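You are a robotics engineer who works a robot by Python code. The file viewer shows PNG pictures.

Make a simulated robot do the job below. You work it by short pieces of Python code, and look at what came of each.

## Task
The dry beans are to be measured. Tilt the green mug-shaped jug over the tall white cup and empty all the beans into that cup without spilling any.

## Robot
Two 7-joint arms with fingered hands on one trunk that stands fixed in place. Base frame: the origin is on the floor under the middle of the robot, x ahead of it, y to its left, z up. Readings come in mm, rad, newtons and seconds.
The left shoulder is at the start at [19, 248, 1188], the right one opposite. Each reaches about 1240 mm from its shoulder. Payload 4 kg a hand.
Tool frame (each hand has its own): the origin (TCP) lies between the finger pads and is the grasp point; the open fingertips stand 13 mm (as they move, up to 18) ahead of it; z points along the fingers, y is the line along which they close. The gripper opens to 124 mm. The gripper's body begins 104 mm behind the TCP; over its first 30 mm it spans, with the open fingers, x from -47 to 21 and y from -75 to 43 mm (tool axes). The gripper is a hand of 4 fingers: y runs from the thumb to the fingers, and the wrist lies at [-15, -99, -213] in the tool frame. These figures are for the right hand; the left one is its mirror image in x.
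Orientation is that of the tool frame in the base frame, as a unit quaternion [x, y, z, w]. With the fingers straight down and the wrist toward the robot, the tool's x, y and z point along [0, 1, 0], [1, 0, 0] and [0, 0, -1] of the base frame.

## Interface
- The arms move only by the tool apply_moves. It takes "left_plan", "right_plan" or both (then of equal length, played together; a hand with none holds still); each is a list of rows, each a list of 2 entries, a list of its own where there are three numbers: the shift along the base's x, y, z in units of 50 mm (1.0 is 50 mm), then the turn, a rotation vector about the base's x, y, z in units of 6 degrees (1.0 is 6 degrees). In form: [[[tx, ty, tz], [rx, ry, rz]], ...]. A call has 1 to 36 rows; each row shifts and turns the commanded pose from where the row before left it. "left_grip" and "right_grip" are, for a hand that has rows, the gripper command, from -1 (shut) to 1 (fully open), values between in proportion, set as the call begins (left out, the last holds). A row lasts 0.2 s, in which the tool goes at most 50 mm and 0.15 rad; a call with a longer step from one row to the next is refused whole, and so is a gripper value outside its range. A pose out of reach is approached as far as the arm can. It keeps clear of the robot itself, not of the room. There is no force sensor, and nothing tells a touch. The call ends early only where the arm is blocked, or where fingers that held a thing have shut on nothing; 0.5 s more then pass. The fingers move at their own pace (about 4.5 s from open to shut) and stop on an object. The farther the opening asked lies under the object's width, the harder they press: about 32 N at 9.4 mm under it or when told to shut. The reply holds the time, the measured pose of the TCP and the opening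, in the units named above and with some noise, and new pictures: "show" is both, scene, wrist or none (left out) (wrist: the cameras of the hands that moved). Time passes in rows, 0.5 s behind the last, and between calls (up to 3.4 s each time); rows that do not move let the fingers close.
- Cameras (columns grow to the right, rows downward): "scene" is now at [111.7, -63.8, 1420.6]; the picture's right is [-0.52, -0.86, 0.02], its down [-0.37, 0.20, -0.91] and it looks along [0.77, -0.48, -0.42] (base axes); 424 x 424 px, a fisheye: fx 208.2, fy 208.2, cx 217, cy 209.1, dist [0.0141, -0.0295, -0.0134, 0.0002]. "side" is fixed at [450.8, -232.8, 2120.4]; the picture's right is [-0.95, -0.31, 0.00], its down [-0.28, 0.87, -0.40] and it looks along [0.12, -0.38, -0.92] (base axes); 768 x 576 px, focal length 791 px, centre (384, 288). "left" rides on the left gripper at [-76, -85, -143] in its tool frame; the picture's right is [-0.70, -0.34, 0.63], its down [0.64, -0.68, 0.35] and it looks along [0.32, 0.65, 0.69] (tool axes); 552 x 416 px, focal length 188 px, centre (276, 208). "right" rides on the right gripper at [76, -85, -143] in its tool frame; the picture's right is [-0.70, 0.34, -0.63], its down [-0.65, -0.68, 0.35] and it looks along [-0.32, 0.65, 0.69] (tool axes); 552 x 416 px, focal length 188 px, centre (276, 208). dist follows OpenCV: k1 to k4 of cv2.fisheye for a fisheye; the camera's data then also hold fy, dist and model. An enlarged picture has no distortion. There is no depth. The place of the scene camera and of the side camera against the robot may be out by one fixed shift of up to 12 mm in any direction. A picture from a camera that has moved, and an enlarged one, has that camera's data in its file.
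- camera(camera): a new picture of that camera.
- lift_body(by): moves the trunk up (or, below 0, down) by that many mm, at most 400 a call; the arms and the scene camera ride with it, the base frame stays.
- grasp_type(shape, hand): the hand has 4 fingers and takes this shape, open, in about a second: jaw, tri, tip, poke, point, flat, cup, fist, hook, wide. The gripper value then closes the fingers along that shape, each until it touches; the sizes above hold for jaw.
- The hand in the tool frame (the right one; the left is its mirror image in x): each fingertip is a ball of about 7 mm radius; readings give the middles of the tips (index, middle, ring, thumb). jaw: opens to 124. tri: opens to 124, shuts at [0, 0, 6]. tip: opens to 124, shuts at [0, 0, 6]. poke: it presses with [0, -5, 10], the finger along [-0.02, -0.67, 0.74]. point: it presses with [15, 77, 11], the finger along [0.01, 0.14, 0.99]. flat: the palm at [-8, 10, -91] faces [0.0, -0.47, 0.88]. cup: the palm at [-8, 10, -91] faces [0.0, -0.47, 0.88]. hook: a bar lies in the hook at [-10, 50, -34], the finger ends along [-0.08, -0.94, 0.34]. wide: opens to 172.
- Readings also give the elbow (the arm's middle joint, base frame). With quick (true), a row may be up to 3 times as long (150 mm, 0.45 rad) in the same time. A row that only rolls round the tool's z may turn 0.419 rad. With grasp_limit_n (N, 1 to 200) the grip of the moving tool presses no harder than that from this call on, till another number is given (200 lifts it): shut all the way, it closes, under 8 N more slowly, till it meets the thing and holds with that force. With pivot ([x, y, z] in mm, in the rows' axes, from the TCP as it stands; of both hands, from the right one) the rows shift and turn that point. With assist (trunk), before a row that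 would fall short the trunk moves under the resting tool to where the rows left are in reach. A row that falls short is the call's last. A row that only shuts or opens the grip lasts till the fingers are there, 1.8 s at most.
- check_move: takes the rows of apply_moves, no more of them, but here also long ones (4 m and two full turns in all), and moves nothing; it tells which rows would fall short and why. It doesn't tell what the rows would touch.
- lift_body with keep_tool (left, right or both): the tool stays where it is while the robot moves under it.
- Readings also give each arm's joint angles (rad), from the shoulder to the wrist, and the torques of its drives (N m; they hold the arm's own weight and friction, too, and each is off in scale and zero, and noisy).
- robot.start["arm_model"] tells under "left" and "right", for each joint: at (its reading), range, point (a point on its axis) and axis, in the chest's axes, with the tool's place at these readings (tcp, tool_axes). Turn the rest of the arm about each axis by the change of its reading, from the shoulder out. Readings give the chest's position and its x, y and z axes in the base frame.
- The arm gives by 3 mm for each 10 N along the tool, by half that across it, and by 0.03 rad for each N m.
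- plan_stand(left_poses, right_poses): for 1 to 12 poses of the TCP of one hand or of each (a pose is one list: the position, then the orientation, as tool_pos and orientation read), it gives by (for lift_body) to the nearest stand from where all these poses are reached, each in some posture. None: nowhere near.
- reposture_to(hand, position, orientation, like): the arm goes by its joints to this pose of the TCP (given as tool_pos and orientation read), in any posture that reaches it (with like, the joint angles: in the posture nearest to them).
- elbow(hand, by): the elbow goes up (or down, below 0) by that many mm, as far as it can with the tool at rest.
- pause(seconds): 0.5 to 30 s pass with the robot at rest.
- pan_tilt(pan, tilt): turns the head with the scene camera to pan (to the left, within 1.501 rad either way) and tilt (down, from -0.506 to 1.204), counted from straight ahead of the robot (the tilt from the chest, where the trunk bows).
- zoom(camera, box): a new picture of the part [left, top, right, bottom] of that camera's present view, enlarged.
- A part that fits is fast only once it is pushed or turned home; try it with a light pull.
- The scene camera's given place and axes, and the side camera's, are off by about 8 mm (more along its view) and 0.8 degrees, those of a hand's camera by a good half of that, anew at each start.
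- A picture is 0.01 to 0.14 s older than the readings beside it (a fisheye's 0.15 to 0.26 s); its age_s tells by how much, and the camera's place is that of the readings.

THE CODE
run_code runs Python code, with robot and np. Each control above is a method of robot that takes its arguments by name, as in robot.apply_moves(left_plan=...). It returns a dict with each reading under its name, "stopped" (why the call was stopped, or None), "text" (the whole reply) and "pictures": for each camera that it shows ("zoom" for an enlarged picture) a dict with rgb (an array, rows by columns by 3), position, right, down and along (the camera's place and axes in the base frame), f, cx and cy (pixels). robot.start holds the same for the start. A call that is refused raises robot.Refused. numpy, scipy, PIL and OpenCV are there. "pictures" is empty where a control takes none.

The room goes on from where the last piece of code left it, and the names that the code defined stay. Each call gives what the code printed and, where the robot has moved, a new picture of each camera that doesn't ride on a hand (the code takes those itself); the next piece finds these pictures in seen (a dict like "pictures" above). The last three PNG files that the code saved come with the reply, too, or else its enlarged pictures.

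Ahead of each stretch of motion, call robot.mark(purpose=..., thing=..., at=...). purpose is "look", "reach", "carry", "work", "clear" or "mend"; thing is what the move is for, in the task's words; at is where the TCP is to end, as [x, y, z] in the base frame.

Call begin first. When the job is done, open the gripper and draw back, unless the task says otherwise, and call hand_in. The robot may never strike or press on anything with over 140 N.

Request:
begin()

```text
The code runs in /workdir/runs/start0.
time_s: 0.0
left_tool_pos: [726.7, -71.9, 1378.7]
left_orientation: [0.707, 0.707, -0.001, 0.0]
left_gripper_width: 123.9
left_shape: jaw
left_fingertips: [[-8.1, 69.3, 4.5], [9.7, 69.0, 5.6], [25.1, 70.0, 0.2], [0.3, -69.4, 0.8]]
left_joint angles: [1.895, 0.246, -1.115, 1.482, 1.166, -1.874, 1.093]
left_joint torques: [49.16, 1.33, 21.14, -5.01, 0.17, 0.61, -0.24]
left_elbow: [506.3, 344.0, 1345.7]
right_tool_pos: [434.7, -461.9, 1392.8]
right_orientation: [0.707, 0.707, -0.001, -0.001]
right_gripper_width: 123.9
right_shape: jaw
right_fingertips: [[8.5, 69.1, 5.0], [-9.2, 68.7, 4.6], [-25.9, 69.3, -0.3], [0.6, -69.4, 0.7]]
right_joint angles: [0.283, 1.894, 0.553, 2.08, -1.255, 1.534, -2.487]
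right_joint torques: [11.38, 43.66, 10.02, -11.96, 0.11, -1.31, 0.83]
right_elbow: [4.7, -734.9, 1374.6]
trunk travel left (down, up): [-346.0, 132.0]
chest position: [-16.6, -4.2, 1187.5]
chest axes: [[0.9989, -0.0002, -0.0471], [0.0004, 1.0, 0.0035], [0.0471, -0.0035, 0.9989]]
head pan, tilt: [-0.545, 0.389]
at 0 s; pictures: scene, side
```

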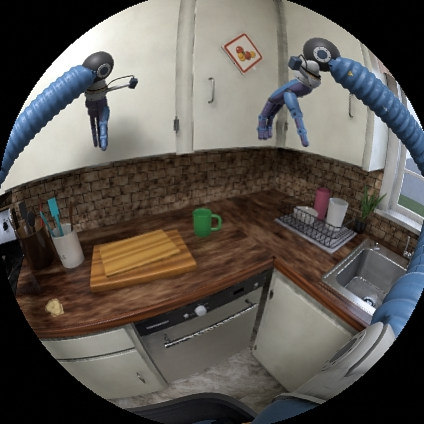

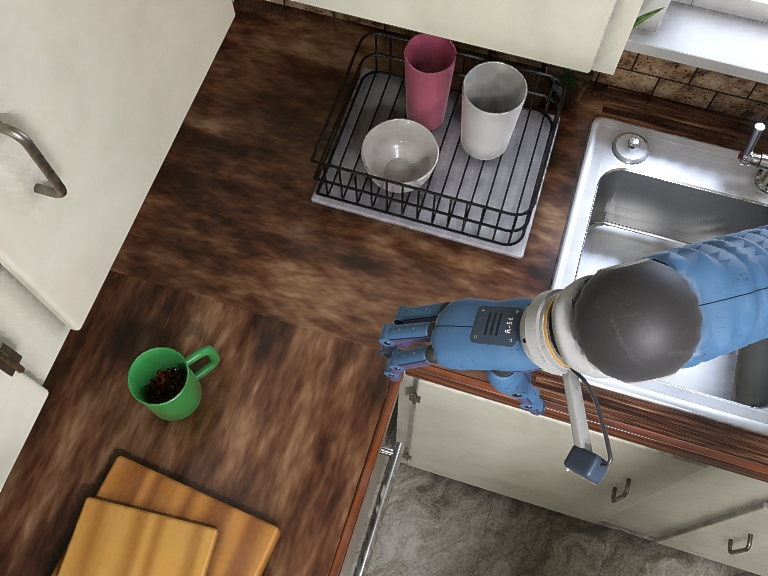

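```python
from PIL import Image
print(robot.start.keys())
for k,v in robot.start.items():
    if k not in('pictures','text'): print(k,v)
for k,v in robot.start['pictures'].items():
    print(k,{a:b for a,b in v.items() if a!='rgb'})
z1=robot.zoom(camera='side',box=[110,320,240,440])['pictures']['zoom']
z2=robot.zoom(camera='side',box=[300,10,590,270])['pictures']['zoom']
z3=robot.zoom(camera='scene',box=[170,185,240,255])['pictures']['zoom']
for z in (z1,z2,z3): print(z['rgb'].shape,{a:b for a,b in z.items() if a!='rgb'})
```

```text
dict_keys(['stopped', 'text', 'time_s', 'left_tool_pos', 'left_orientation', 'left_gripper_width', 'left_shape', 'left_fingertips', 'left_joint angles', 'left_joint torques', 'left_elbow', 'right_tool_pos', 'right_orientation', 'right_gripper_width', 'right_shape', 'right_fingertips', 'right_joint angles', 'right_joint torques', 'right_elbow', 'trunk travel left (down, up)', 'chest position', 'chest axes', 'head pan, tilt', 'pictures', 'arm_model'])
stopped None
time_s 0.0
left_tool_pos [726.7, -71.9, 1378.7]
left_orientation [0.707, 0.707, -0.001, 0.0]
left_gripper_width 123.9
left_shape jaw
left_fingertips [[-8.1, 69.3, 4.5], [9.7, 69.0, 5.6], [25.1, 70.0, 0.2], [0.3, -69.4, 0.8]]
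left_joint angles [1.895, 0.246, -1.115, 1.482, 1.166, -1.874, 1.093]
left_joint torques [49.16, 1.33, 21.14, -5.01, 0.17, 0.61, -0.24]
left_elbow [506.3, 344.0, 1345.7]
right_tool_pos [434.7, -461.9, 1392.8]
right_orientation [0.707, 0.707, -0.001, -0.001]
right_gripper_width 123.9
right_shape jaw
right_fingertips [[8.5, 69.1, 5.0], [-9.2, 68.7, 4.6], [-25.9, 69.3, -0.3], [0.6, -69.4, 0.7]]
right_joint angles [0.283, 1.894, 0.553, 2.08, -1.255, 1.534, -2.487]
right_joint torques [11.38, 43.66, 10.02, -11.96, 0.11, -1.31, 0.83]
right_elbow [4.7, -734.9, 1374.6]
trunk travel left (down, up) [-346.0, 132.0]
chest position [-16.6, -4.2, 1187.5]
chest axes [[0.9989, -0.0002, -0.0471], [0.0004, 1.0, 0.0035], [0.0471, -0.0035, 0.9989]]
head pan, tilt [-0.545, 0.389]
arm_model {'left': {'at': [1.89508, 0.24539, -1.11474, 1.48109, 1.16571, -1.87379, 1.0924], 'range': [[-1.15192, 2.96706], [-0.40143, 2.56563], [-2.56563, 2.56563], [0.03491, 2.51327], [-2.86234, 2.86234], [-2.00713, 2.00713], [-3.00197, 3.00197]], 'point': [[35.6, 166.9, 1.3], [35.6, 252.2, 1.0], [178.9, 290.3, 49.6], [515.6, 347.2, 180.9], [571.3, 229.3, 269.9], [619.2, -46.1, 438.4], [654.4, -46.4, 396.1]], 'axis': [[-0.0002, -1.0, 0.0035], [-0.322, 0.0034, 0.9467], [-0.9184, -0.2438, -0.3115], [0.3903, -0.4301, -0.8141], [-0.1465, 0.8439, -0.5161], [-0.6815, -0.4643, -0.5656], [-0.6406, 0.0048, 0.7679]], 'slides': [False, False, False, False, False, False, False], 'tcp': [728.7, -62.4, 230.4], 'tool_axes': [[-0.0003, 1.0, -0.0065], [0.9988, 0.0006, 0.0494], [0.0495, -0.0065, -0.9988]]}, 'right': {'at': [0.28239, 1.89421, 0.55344, 2.08026, -1.25507, 1.53345, -2.48762], 'range': [[-1.15192, 2.96706], [-0.40143, 2.56563], [-2.56563, 2.56563], [0.03491, 2.51327], [-2.86234, 2.86234], [-2.00713, 2.00713], [-3.00197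, 3.00197]], 'point': [[35.6, -158.6, 2.5], [35.6, -243.9, 2.8], [21.5, -391.6, 50.8], [13.6, -730.2, 189.3], [120.1, -663.7, 285.0], [326.9, -464.6, 440.4], [362.1, -464.9, 398.2]], 'axis': [[-0.0002, -1.0, 0.0035], [-0.9594, -0.0008, -0.2821], [-0.0898, -0.9471, 0.3082], [-0.7318, 0.2727, 0.6246], [0.6336, 0.6099, 0.476], [-0.466, 0.792, -0.3945], [0.6408, -0.0053, -0.7677]], 'slides': [False, False, False, False, False, False, False], 'tcp': [436.5, -451.0, 232.3], 'tool_axes': [[0.0013, 1.0, -0.0058], [0.9988, -0.0011, 0.0498], [0.0498, -0.0059, -0.9987]]}}
scene {'position': array([ 111.7,  -63.8, 1420.6]), 'right': array([-0.5172, -0.8556,  0.0213]), 'down': array([-0.3674,  0.1994, -0.9084]), 'along': array([ 0.773 , -0.4777, -0.4175]), 'f': 208.2, 'cx': 217.0, 'cy': 209.1, 'fy': 208.2, 'dist': array([ 0.0141, -0.0295, -0.0134,  0.0002]), 'model': 'fisheye', 'age_s': 0.182}
right {'position': array([ 350.4, -384.8, 1535.2]), 'right': array([ 0.3367, -0.6974,  0.6327]), 'down': array([-0.6832, -0.6434, -0.3455]), 'along': array([ 0.648, -0.316, -0.693]), 'f': 187.8, 'cx': 276.0, 'cy': 208.0, 'age_s': 0.04}
left {'position': array([ 641.2, -147.4, 1521.2]), 'right': array([-0.338 , -0.696 , -0.6334]), 'down': array([-0.6829,  0.6445, -0.3438]), 'along': array([ 0.6475,  0.3164, -0.6932]), 'f': 187.8, 'cx': 276.0, 'cy': 208.0, 'age_s': 0.023}
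side {'position': array([ 450.8, -232.8, 2120.4]), 'right': array([-0.9515, -0.3075,  0.    ]), 'down': array([-0.282 ,  0.8726, -0.3988]), 'along': array([ 0.1226, -0.3794, -0.9171]), 'f': 791.3, 'cx': 384.0, 'cy': 288.0, 'age_s': 0.019}
(576, 768, 3) {'position': array([ 450.8, -232.8, 2120.4]), 'right': array([-0.9515, -0.3075,  0.    ]), 'down': array([-0.282 ,  0.8726, -0.3988]), 'along': array([ 0.1226, -0.3794, -0.9171]), 'f': 3798.1, 'cx': 1387.2, 'cy': -153.6, 'age_s': 0.019}
(576, 768, 3) {'position': array([ 450.8, -232.8, 2120.4]), 'right': array([-0.9515, -0.3075,  0.    ]), 'down': array([-0.282 ,  0.8726, -0.3988]), 'along': array([ 0.1226, -0.3794, -0.9171]), 'f': 1753.0, 'cx': 248.9, 'cy': 615.9, 'age_s': 0.019}
(424, 424, 3) {'position': array([ 111.7,  -63.8, 1420.6]), 'right': array([-0.5172, -0.8556,  0.0213]), 'down': array([-0.3674,  0.1994, -0.9084]), 'along': array([ 0.773 , -0.4777, -0.4175]), 'f': 1225.9, 'cx': 286.0, 'cy': 144.9, 'age_s': 0.182}
at 0 s; pictures: 002_zoom.png, 003_zoom.png, 004_zoom.png
```

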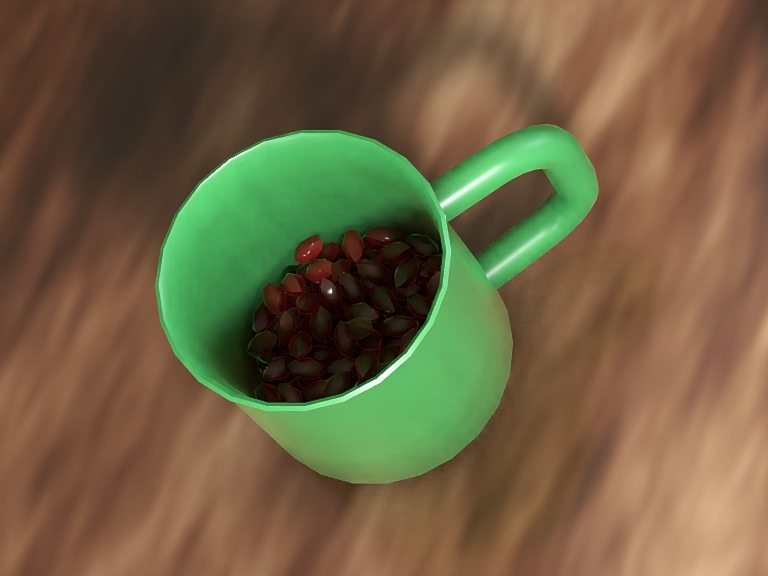

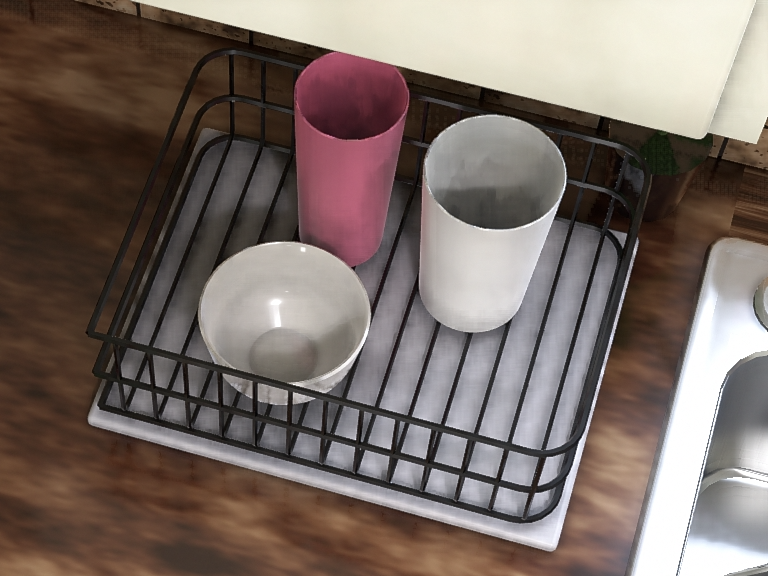

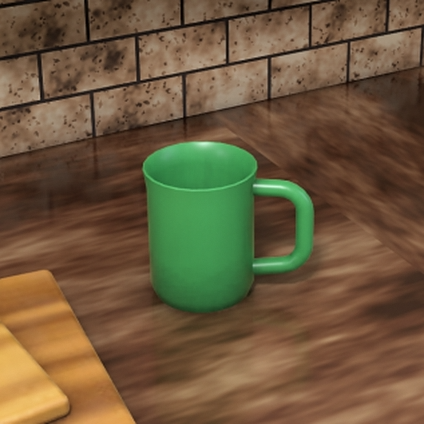

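```python
z4=robot.zoom(camera='scene',box=[270,160,380,270])['pictures']['zoom']
cl=robot.camera(camera='left')['pictures']['left']
cr=robot.camera(camera='right')['pictures']['right']
def save(p,n,s=1):
    im=Image.fromarray(p['rgb'] if isinstance(p,dict) else p)
    if s!=1: im=im.resize((int(im.width*s),int(im.height*s)),Image.LANCZOS)
    im.save(n)
save(z4,'a.png',2);save(cl,'b.png',2);save(cr,'c.png',2)
```

```text
at 0 s; pictures: a.png, b.png, c.png
```

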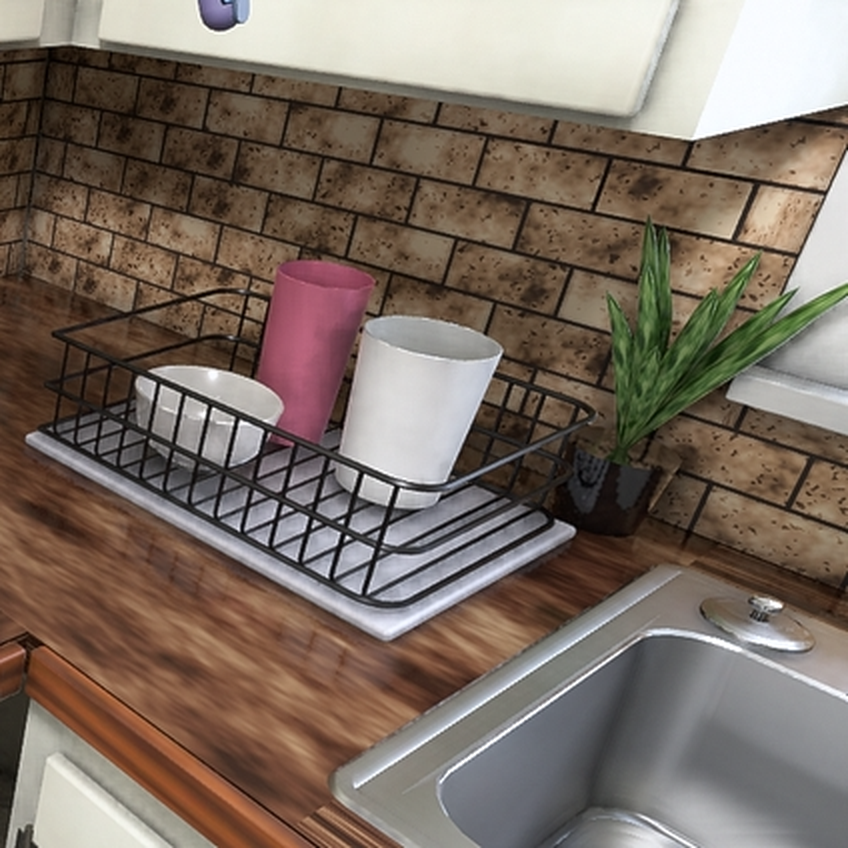

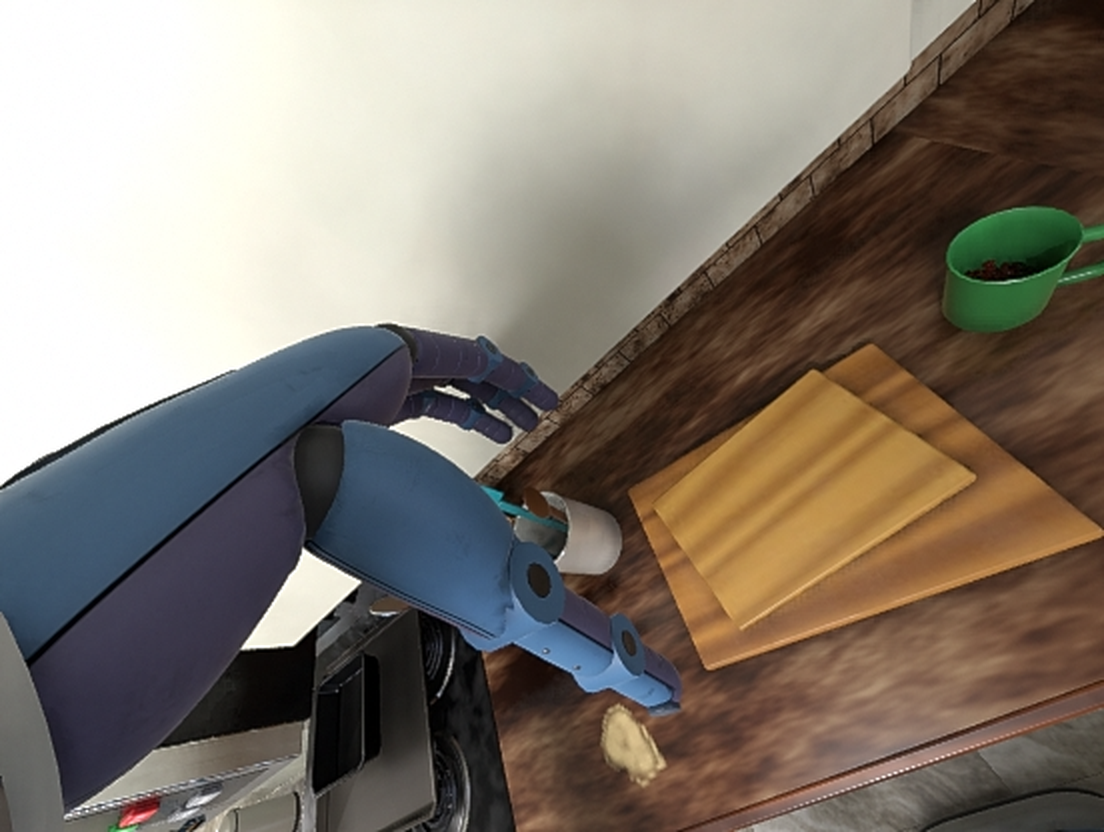

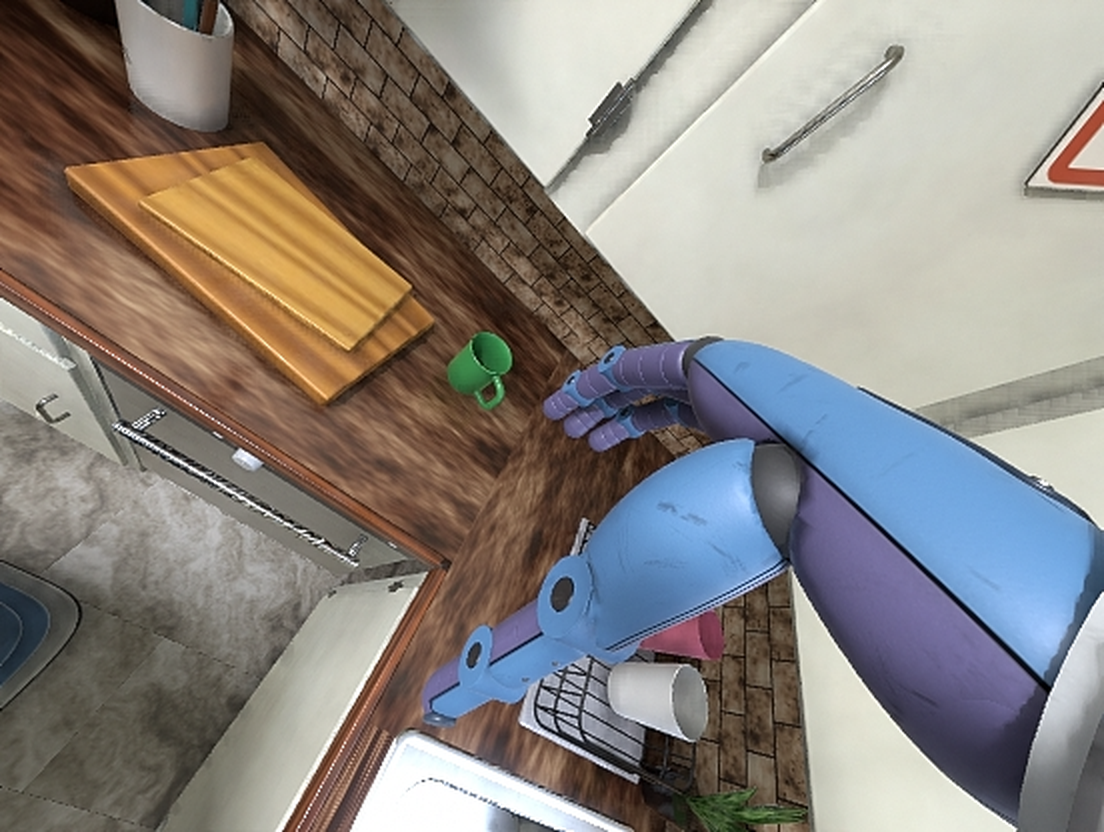

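```python
z5=robot.zoom(camera='scene',box=[210,20,280,90])['pictures']['zoom']
z6=robot.zoom(camera='right',box=[195,150,287,220])['pictures']['zoom']
z7=robot.zoom(camera='right',box=[250,290,390,400])['pictures']['zoom']
save(z5,'a.png',1);save(z6,'b.png',2);save(z7,'c.png',2)
```

```text
at 0 s; pictures: a.png, b.png, c.png
```

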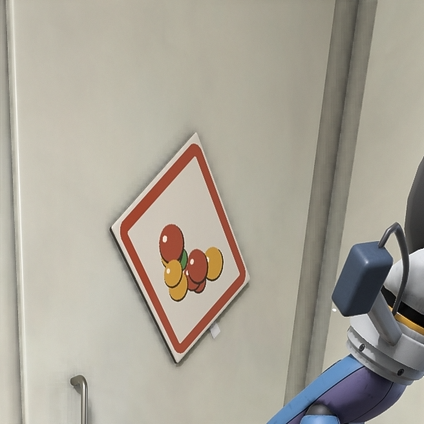

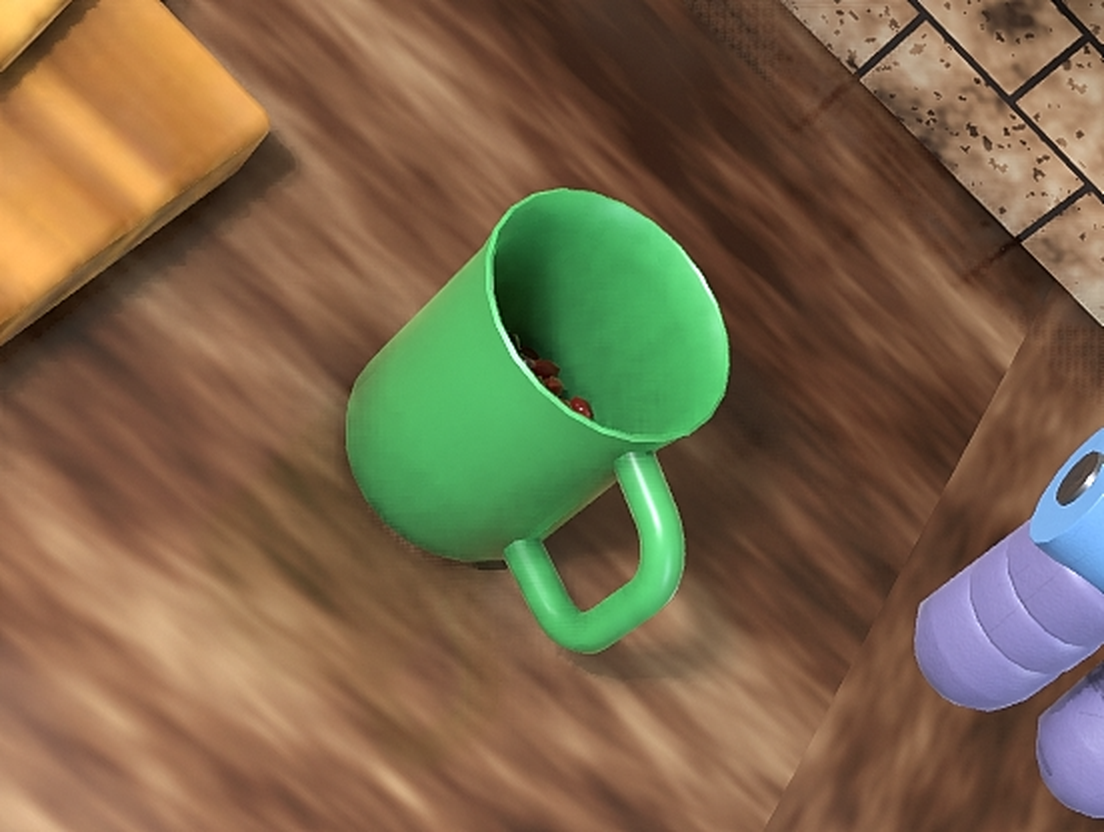

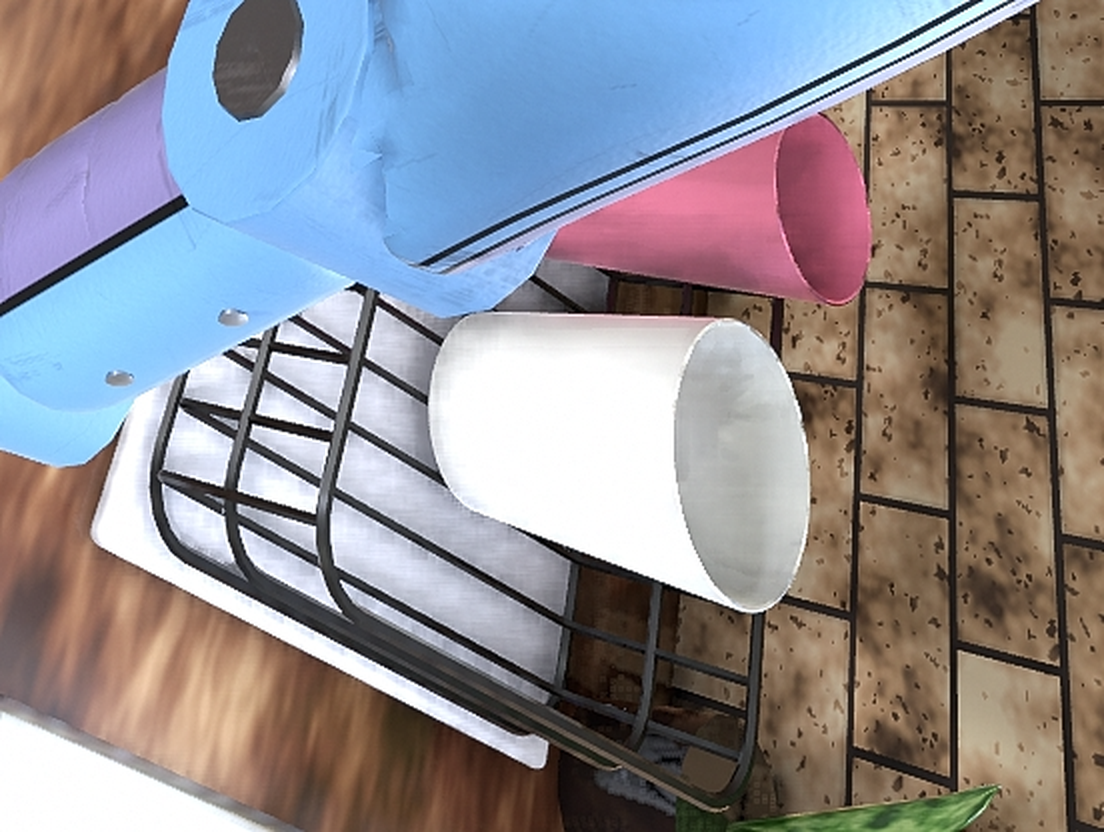

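```python
import cv2
from scipy.spatial.transform import Rotation as Rot
from scipy.optimize import least_squares
np.set_printoptions(precision=3,suppress=True,linewidth=150)
def camR(c): return np.stack([c['right'],c['down'],c['along']],1)
def ray(c,u,v):
    if c.get('model')=='fisheye':
        K=np.array([[c['f'],0,c['cx']],[0,c['fy'],c['cy']],[0,0,1]])
        x,y=cv2.fisheye.undistortPoints(np.array([[[u,v]]],float),K,np.array(c['dist']))[0,0]
    else: x,y=(u-c['cx'])/c['f'],(v-c['cy'])/c['f']
    d=camR(c)@np.array([x,y,1.]); return np.array(c['position'],float),d/np.linalg.norm(d)
def proj(c,P):
    P=np.atleast_2d(P).astype(float); q=(P-c['position'])@camR(c)
    if c.get('model')=='fisheye':
        r=np.hypot(q[:,0],q[:,1]); th=np.arctan2(r,q[:,2]); k=c['dist']
        td=th*(1+k[0]*th**2+k[1]*th**4+k[2]*th**6+k[3]*th**8)
        return np.stack([c['cx']+c['f']*td*q[:,0]/r,c['cy']+c['f']*td*q[:,1]/r],1)
    return np.stack([c['cx']+c['f']*q[:,0]/q[:,2],c['cy']+c['f']*q[:,1]/q[:,2]],1)
def tri(*obs):
    A=np.zeros((3,3));b=np.zeros(3);rs=[ray(*o) for o in obs]
    for o,d in rs:
        M=np.eye(3)-np.outer(d,d);A+=M;b+=M@o
    P=np.linalg.solve(A,b)
    return P,np.array([np.linalg.norm(np.cross(P-o,d)) for o,d in rs])
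def onz(c,u,v,z):
    o,d=ray(c,u,v);return o+d*(z-o[2])/d[2]
S=robot.start['pictures']
print('jug rim',tri((z1,303,270),(z3,200,166),(z6,607/2,316/2),(cl,1015/2,246/2)))
print('cup rim',tri((z2,494,172),(z4,433/2,340/2),(z7,742/2,465/2)))
print('pink rim',tri((z2,352,95),(z4,326/2,275/2),(z7,823/2,205/2)))
print('mat corner',tri((z2,555,549),(z4,388/2,636/2),(z7,92/2,535/2)))
print('board corner',tri((S['side'],120,456),(z3,48,270),(z6,268/2,122/2),(cl,872/2,345/2)))
print('counter inner',tri((z4,30/2,645/2),(cr,447/2,566/2)))
```

```text
jug rim (array([ 854.577, -454.696, 1018.777]), array([11.058,  7.025,  6.627, 12.484]))
cup rim (array([  522.213, -1058.785,  1073.645]), array([ 6.838,  6.575, 13.235]))
pink rim (array([  639.238, -1078.154,  1093.993]), array([ 5.059,  5.94 , 10.92 ]))
mat corner (array([ 400.922, -853.566,  913.489]), array([ 6.752,  7.621, 13.031]))
board corner (array([ 889.292, -339.166,  940.184]), array([8.875, 4.307, 7.519, 8.153]))
counter inner (array([ 532.769, -613.492,  908.543]), array([9.913, 9.913]))
at 0 s; pictures: none, as the robot has not moved
```

```python
import time
t=time.time()
def tiles(cam,W,H,nx,ny,x0=0,y0=0):
    out=[]
    for i in range(nx):
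        for j in range(ny):
            b=[x0+i*W/nx,y0+j*H/ny,x0+(i+1)*W/nx,y0+(j+1)*H/ny]
            try: out.append(robot.zoom(camera=cam,box=[int(round(v)) for v in b])['pictures']['zoom'])
            except Exception as e: print(cam,b,e)
    return out
T={}
T['side']=tiles('side',768,576,2,2)
T['right']=tiles('right',552,416,4,4)
T['left']=tiles('left',552,416,4,4)
T['scene']=tiles('scene',360,360,4,4,35,15)
print(time.time()-t, {k:len(v) for k,v in T.items()})
for k in T: print(k,[ (list(z['position']),list(z['along'])) for z in T[k][:2]])
def render(tl,P,adj=lambda c:c):
    sh=P.shape[:2];out=np.zeros(sh+(3,),np.uint8);best=np.full(sh,-1.)
    for c0 in tl:
        c=adj(c0)
        uv=proj(c,P.reshape(-1,3)).reshape(sh+(2,)).astype(np.float32)
        h,w=c['rgb'].shape[:2]
        m=np.minimum(np.minimum(uv[...,0],w-uv[...,0]),np.minimum(uv[...,1],h-uv[...,1]))
        m[((P-c['position'])@c['along'])<=0]=-5
        im=cv2.remap(c['rgb'],uv[...,0]-.5,uv[...,1]-.5,cv2.INTER_LINEAR,borderMode=cv2.BORDER_REPLICATE)
        k=(m>best);out[k]=im[k];best[k]=m[k]
    return out
xs=np.arange(1250,150,-1.);ys=np.arange(200,-1300,-1.)
def plane(z):
    X,Y=np.meshgrid(xs,ys,indexing='ij');return np.stack([X,Y,np.full_like(X,z)],-1)
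P=plane(905)
O={k:render(T[k],P) for k in T}
save(np.vstack([np.hstack([O['side'],O['scene']]),np.hstack([O['right'],O['left']])]),'a.png',0.6)
```

```text
31.02167296409607 {'side': 4, 'right': 16, 'left': 16, 'scene': 16}
side [([np.float64(450.8), np.float64(-232.8), np.float64(2120.4)], [np.float64(0.1226), np.float64(-0.3794), np.float64(-0.9171)]), ([np.float64(450.8), np.float64(-232.8), np.float64(2120.4)], [np.float64(0.1226), np.float64(-0.3794), np.float64(-0.9171)])]
right [([np.float64(350.4), np.float64(-384.8), np.float64(1535.2)], [np.float64(0.648), np.float64(-0.316), np.float64(-0.693)]), ([np.float64(350.4), np.float64(-384.8), np.float64(1535.2)], [np.float64(0.648), np.float64(-0.316), np.float64(-0.693)])]
left [([np.float64(641.2), np.float64(-147.4), np.float64(1521.2)], [np.float64(0.6475), np.float64(0.3164), np.float64(-0.6932)]), ([np.float64(641.2), np.float64(-147.4), np.float64(1521.2)], [np.float64(0.6475), np.float64(0.3164), np.float64(-0.6932)])]
scene [([np.float64(111.7), np.float64(-63.8), np.float64(1420.6)], [np.float64(0.773), np.float64(-0.4777), np.float64(-0.4175)]), ([np.float64(111.7), np.float64(-63.8), np.float64(1420.6)], [np.float64(0.773), np.float64(-0.4777), np.float64(-0.4175)])]
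at 0 s; pictures: a.png
```

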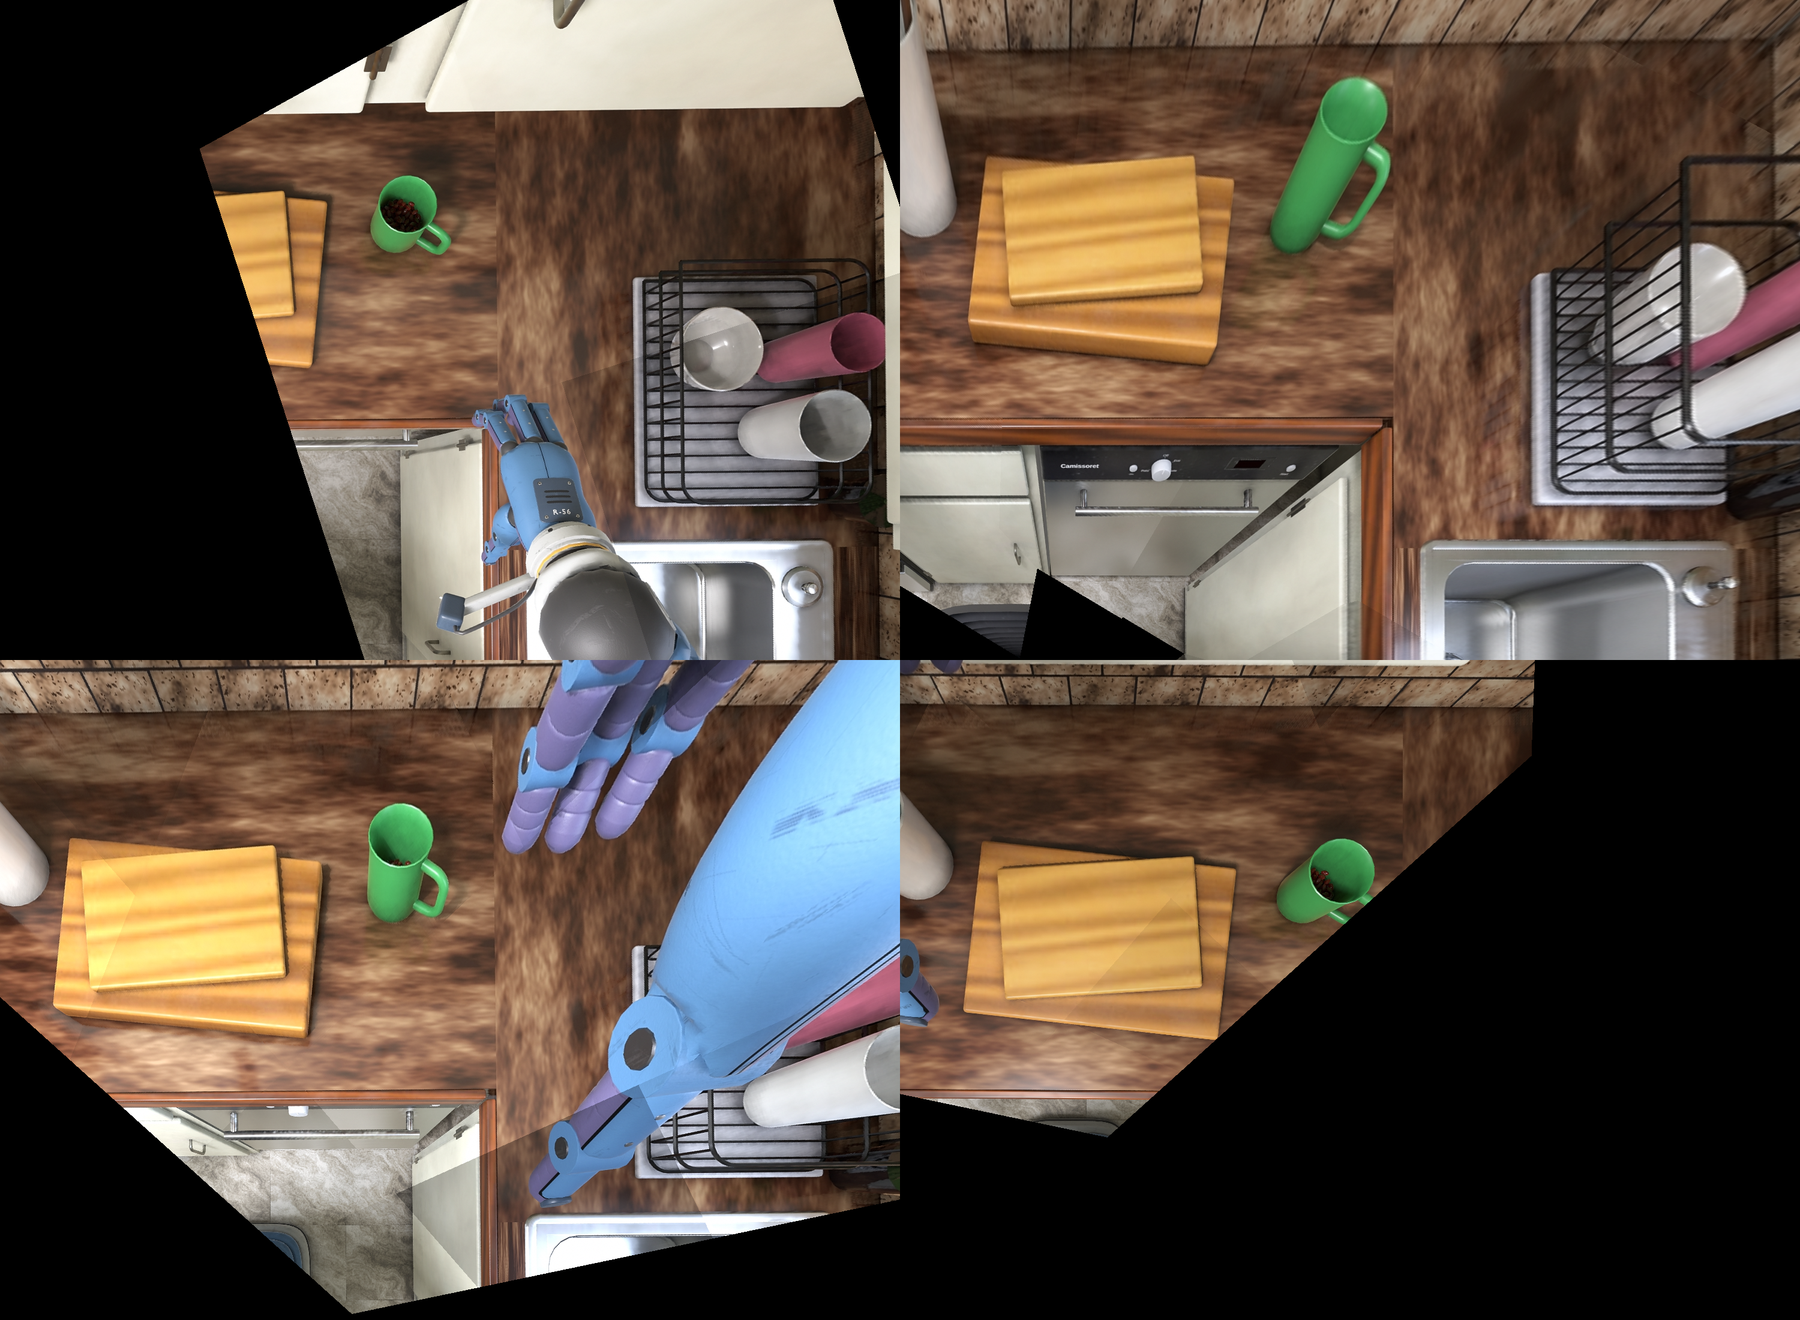

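```python
st=robot.start
def pose(r,h): return np.array(r[h+'_tool_pos']),Rot.from_quat(r[h+'_orientation'])
def tips(r,h):
    p,R=pose(r,h);return p+R.apply(r[h+'_fingertips'])
def zoom_at(cam,c,P,half):
    u,v=proj(c,P)[0];H,W=c['rgb'].shape[:2];hh=half*H/W
    u=np.clip(u,half,W-half);v=np.clip(v,hh,H-hh)
    return robot.zoom(camera=cam,box=[int(u-half),int(v-hh),int(u+half),int(v+hh)])['pictures']['zoom']
def draw_balls(z,Ps,r=7):
    im=z['rgb'].copy()
    for P in Ps:
        d=P-z['position'];d/=np.linalg.norm(d);a=np.cross(d,[0,0.1,1]);a/=np.linalg.norm(a);b=np.cross(d,a)
        th=np.linspace(0,2*np.pi,40)
        uv=proj(z,P+r*(np.outer(np.cos(th),a)+np.outer(np.sin(th),b)))
        cv2.polylines(im,[np.round(uv*8).astype(np.int32)],True,(255,0,0),1,cv2.LINE_AA,3)
    return im
tR=tips(st,'right');tL=tips(st,'left')
F={}
F['sideR']=zoom_at('side',S['side'],tR.mean(0)*0+np.array(st['right_tool_pos']),110)
F['sceneR']=zoom_at('scene',S['scene'],np.array(st['right_tool_pos']),36)
F['sceneL']=zoom_at('scene',S['scene'],np.array(st['left_tool_pos']),30)
F['rr1']=zoom_at('right',S['right'],tR[1],46)
F['rr2']=zoom_at('right',S['right'],tR[3],46)
F['ll1']=zoom_at('left',S['left'],tL[1],46)
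F['ll2']=zoom_at('left',S['left'],tL[3],46)
save(draw_balls(F['sideR'],tR),'a.png',1.5)
save(np.hstack([draw_balls(F['sceneR'],tR),draw_balls(F['sceneL'],tL)]),'b.png',2)
save(np.vstack([np.hstack([draw_balls(F['rr1'],tR),draw_balls(F['rr2'],tR)]),np.hstack([draw_balls(F['ll1'],tL),draw_balls(F['ll2'],tL)])]),'c.png',1.5)
```

```text
at 0 s; pictures: a.png, b.png, c.png
```

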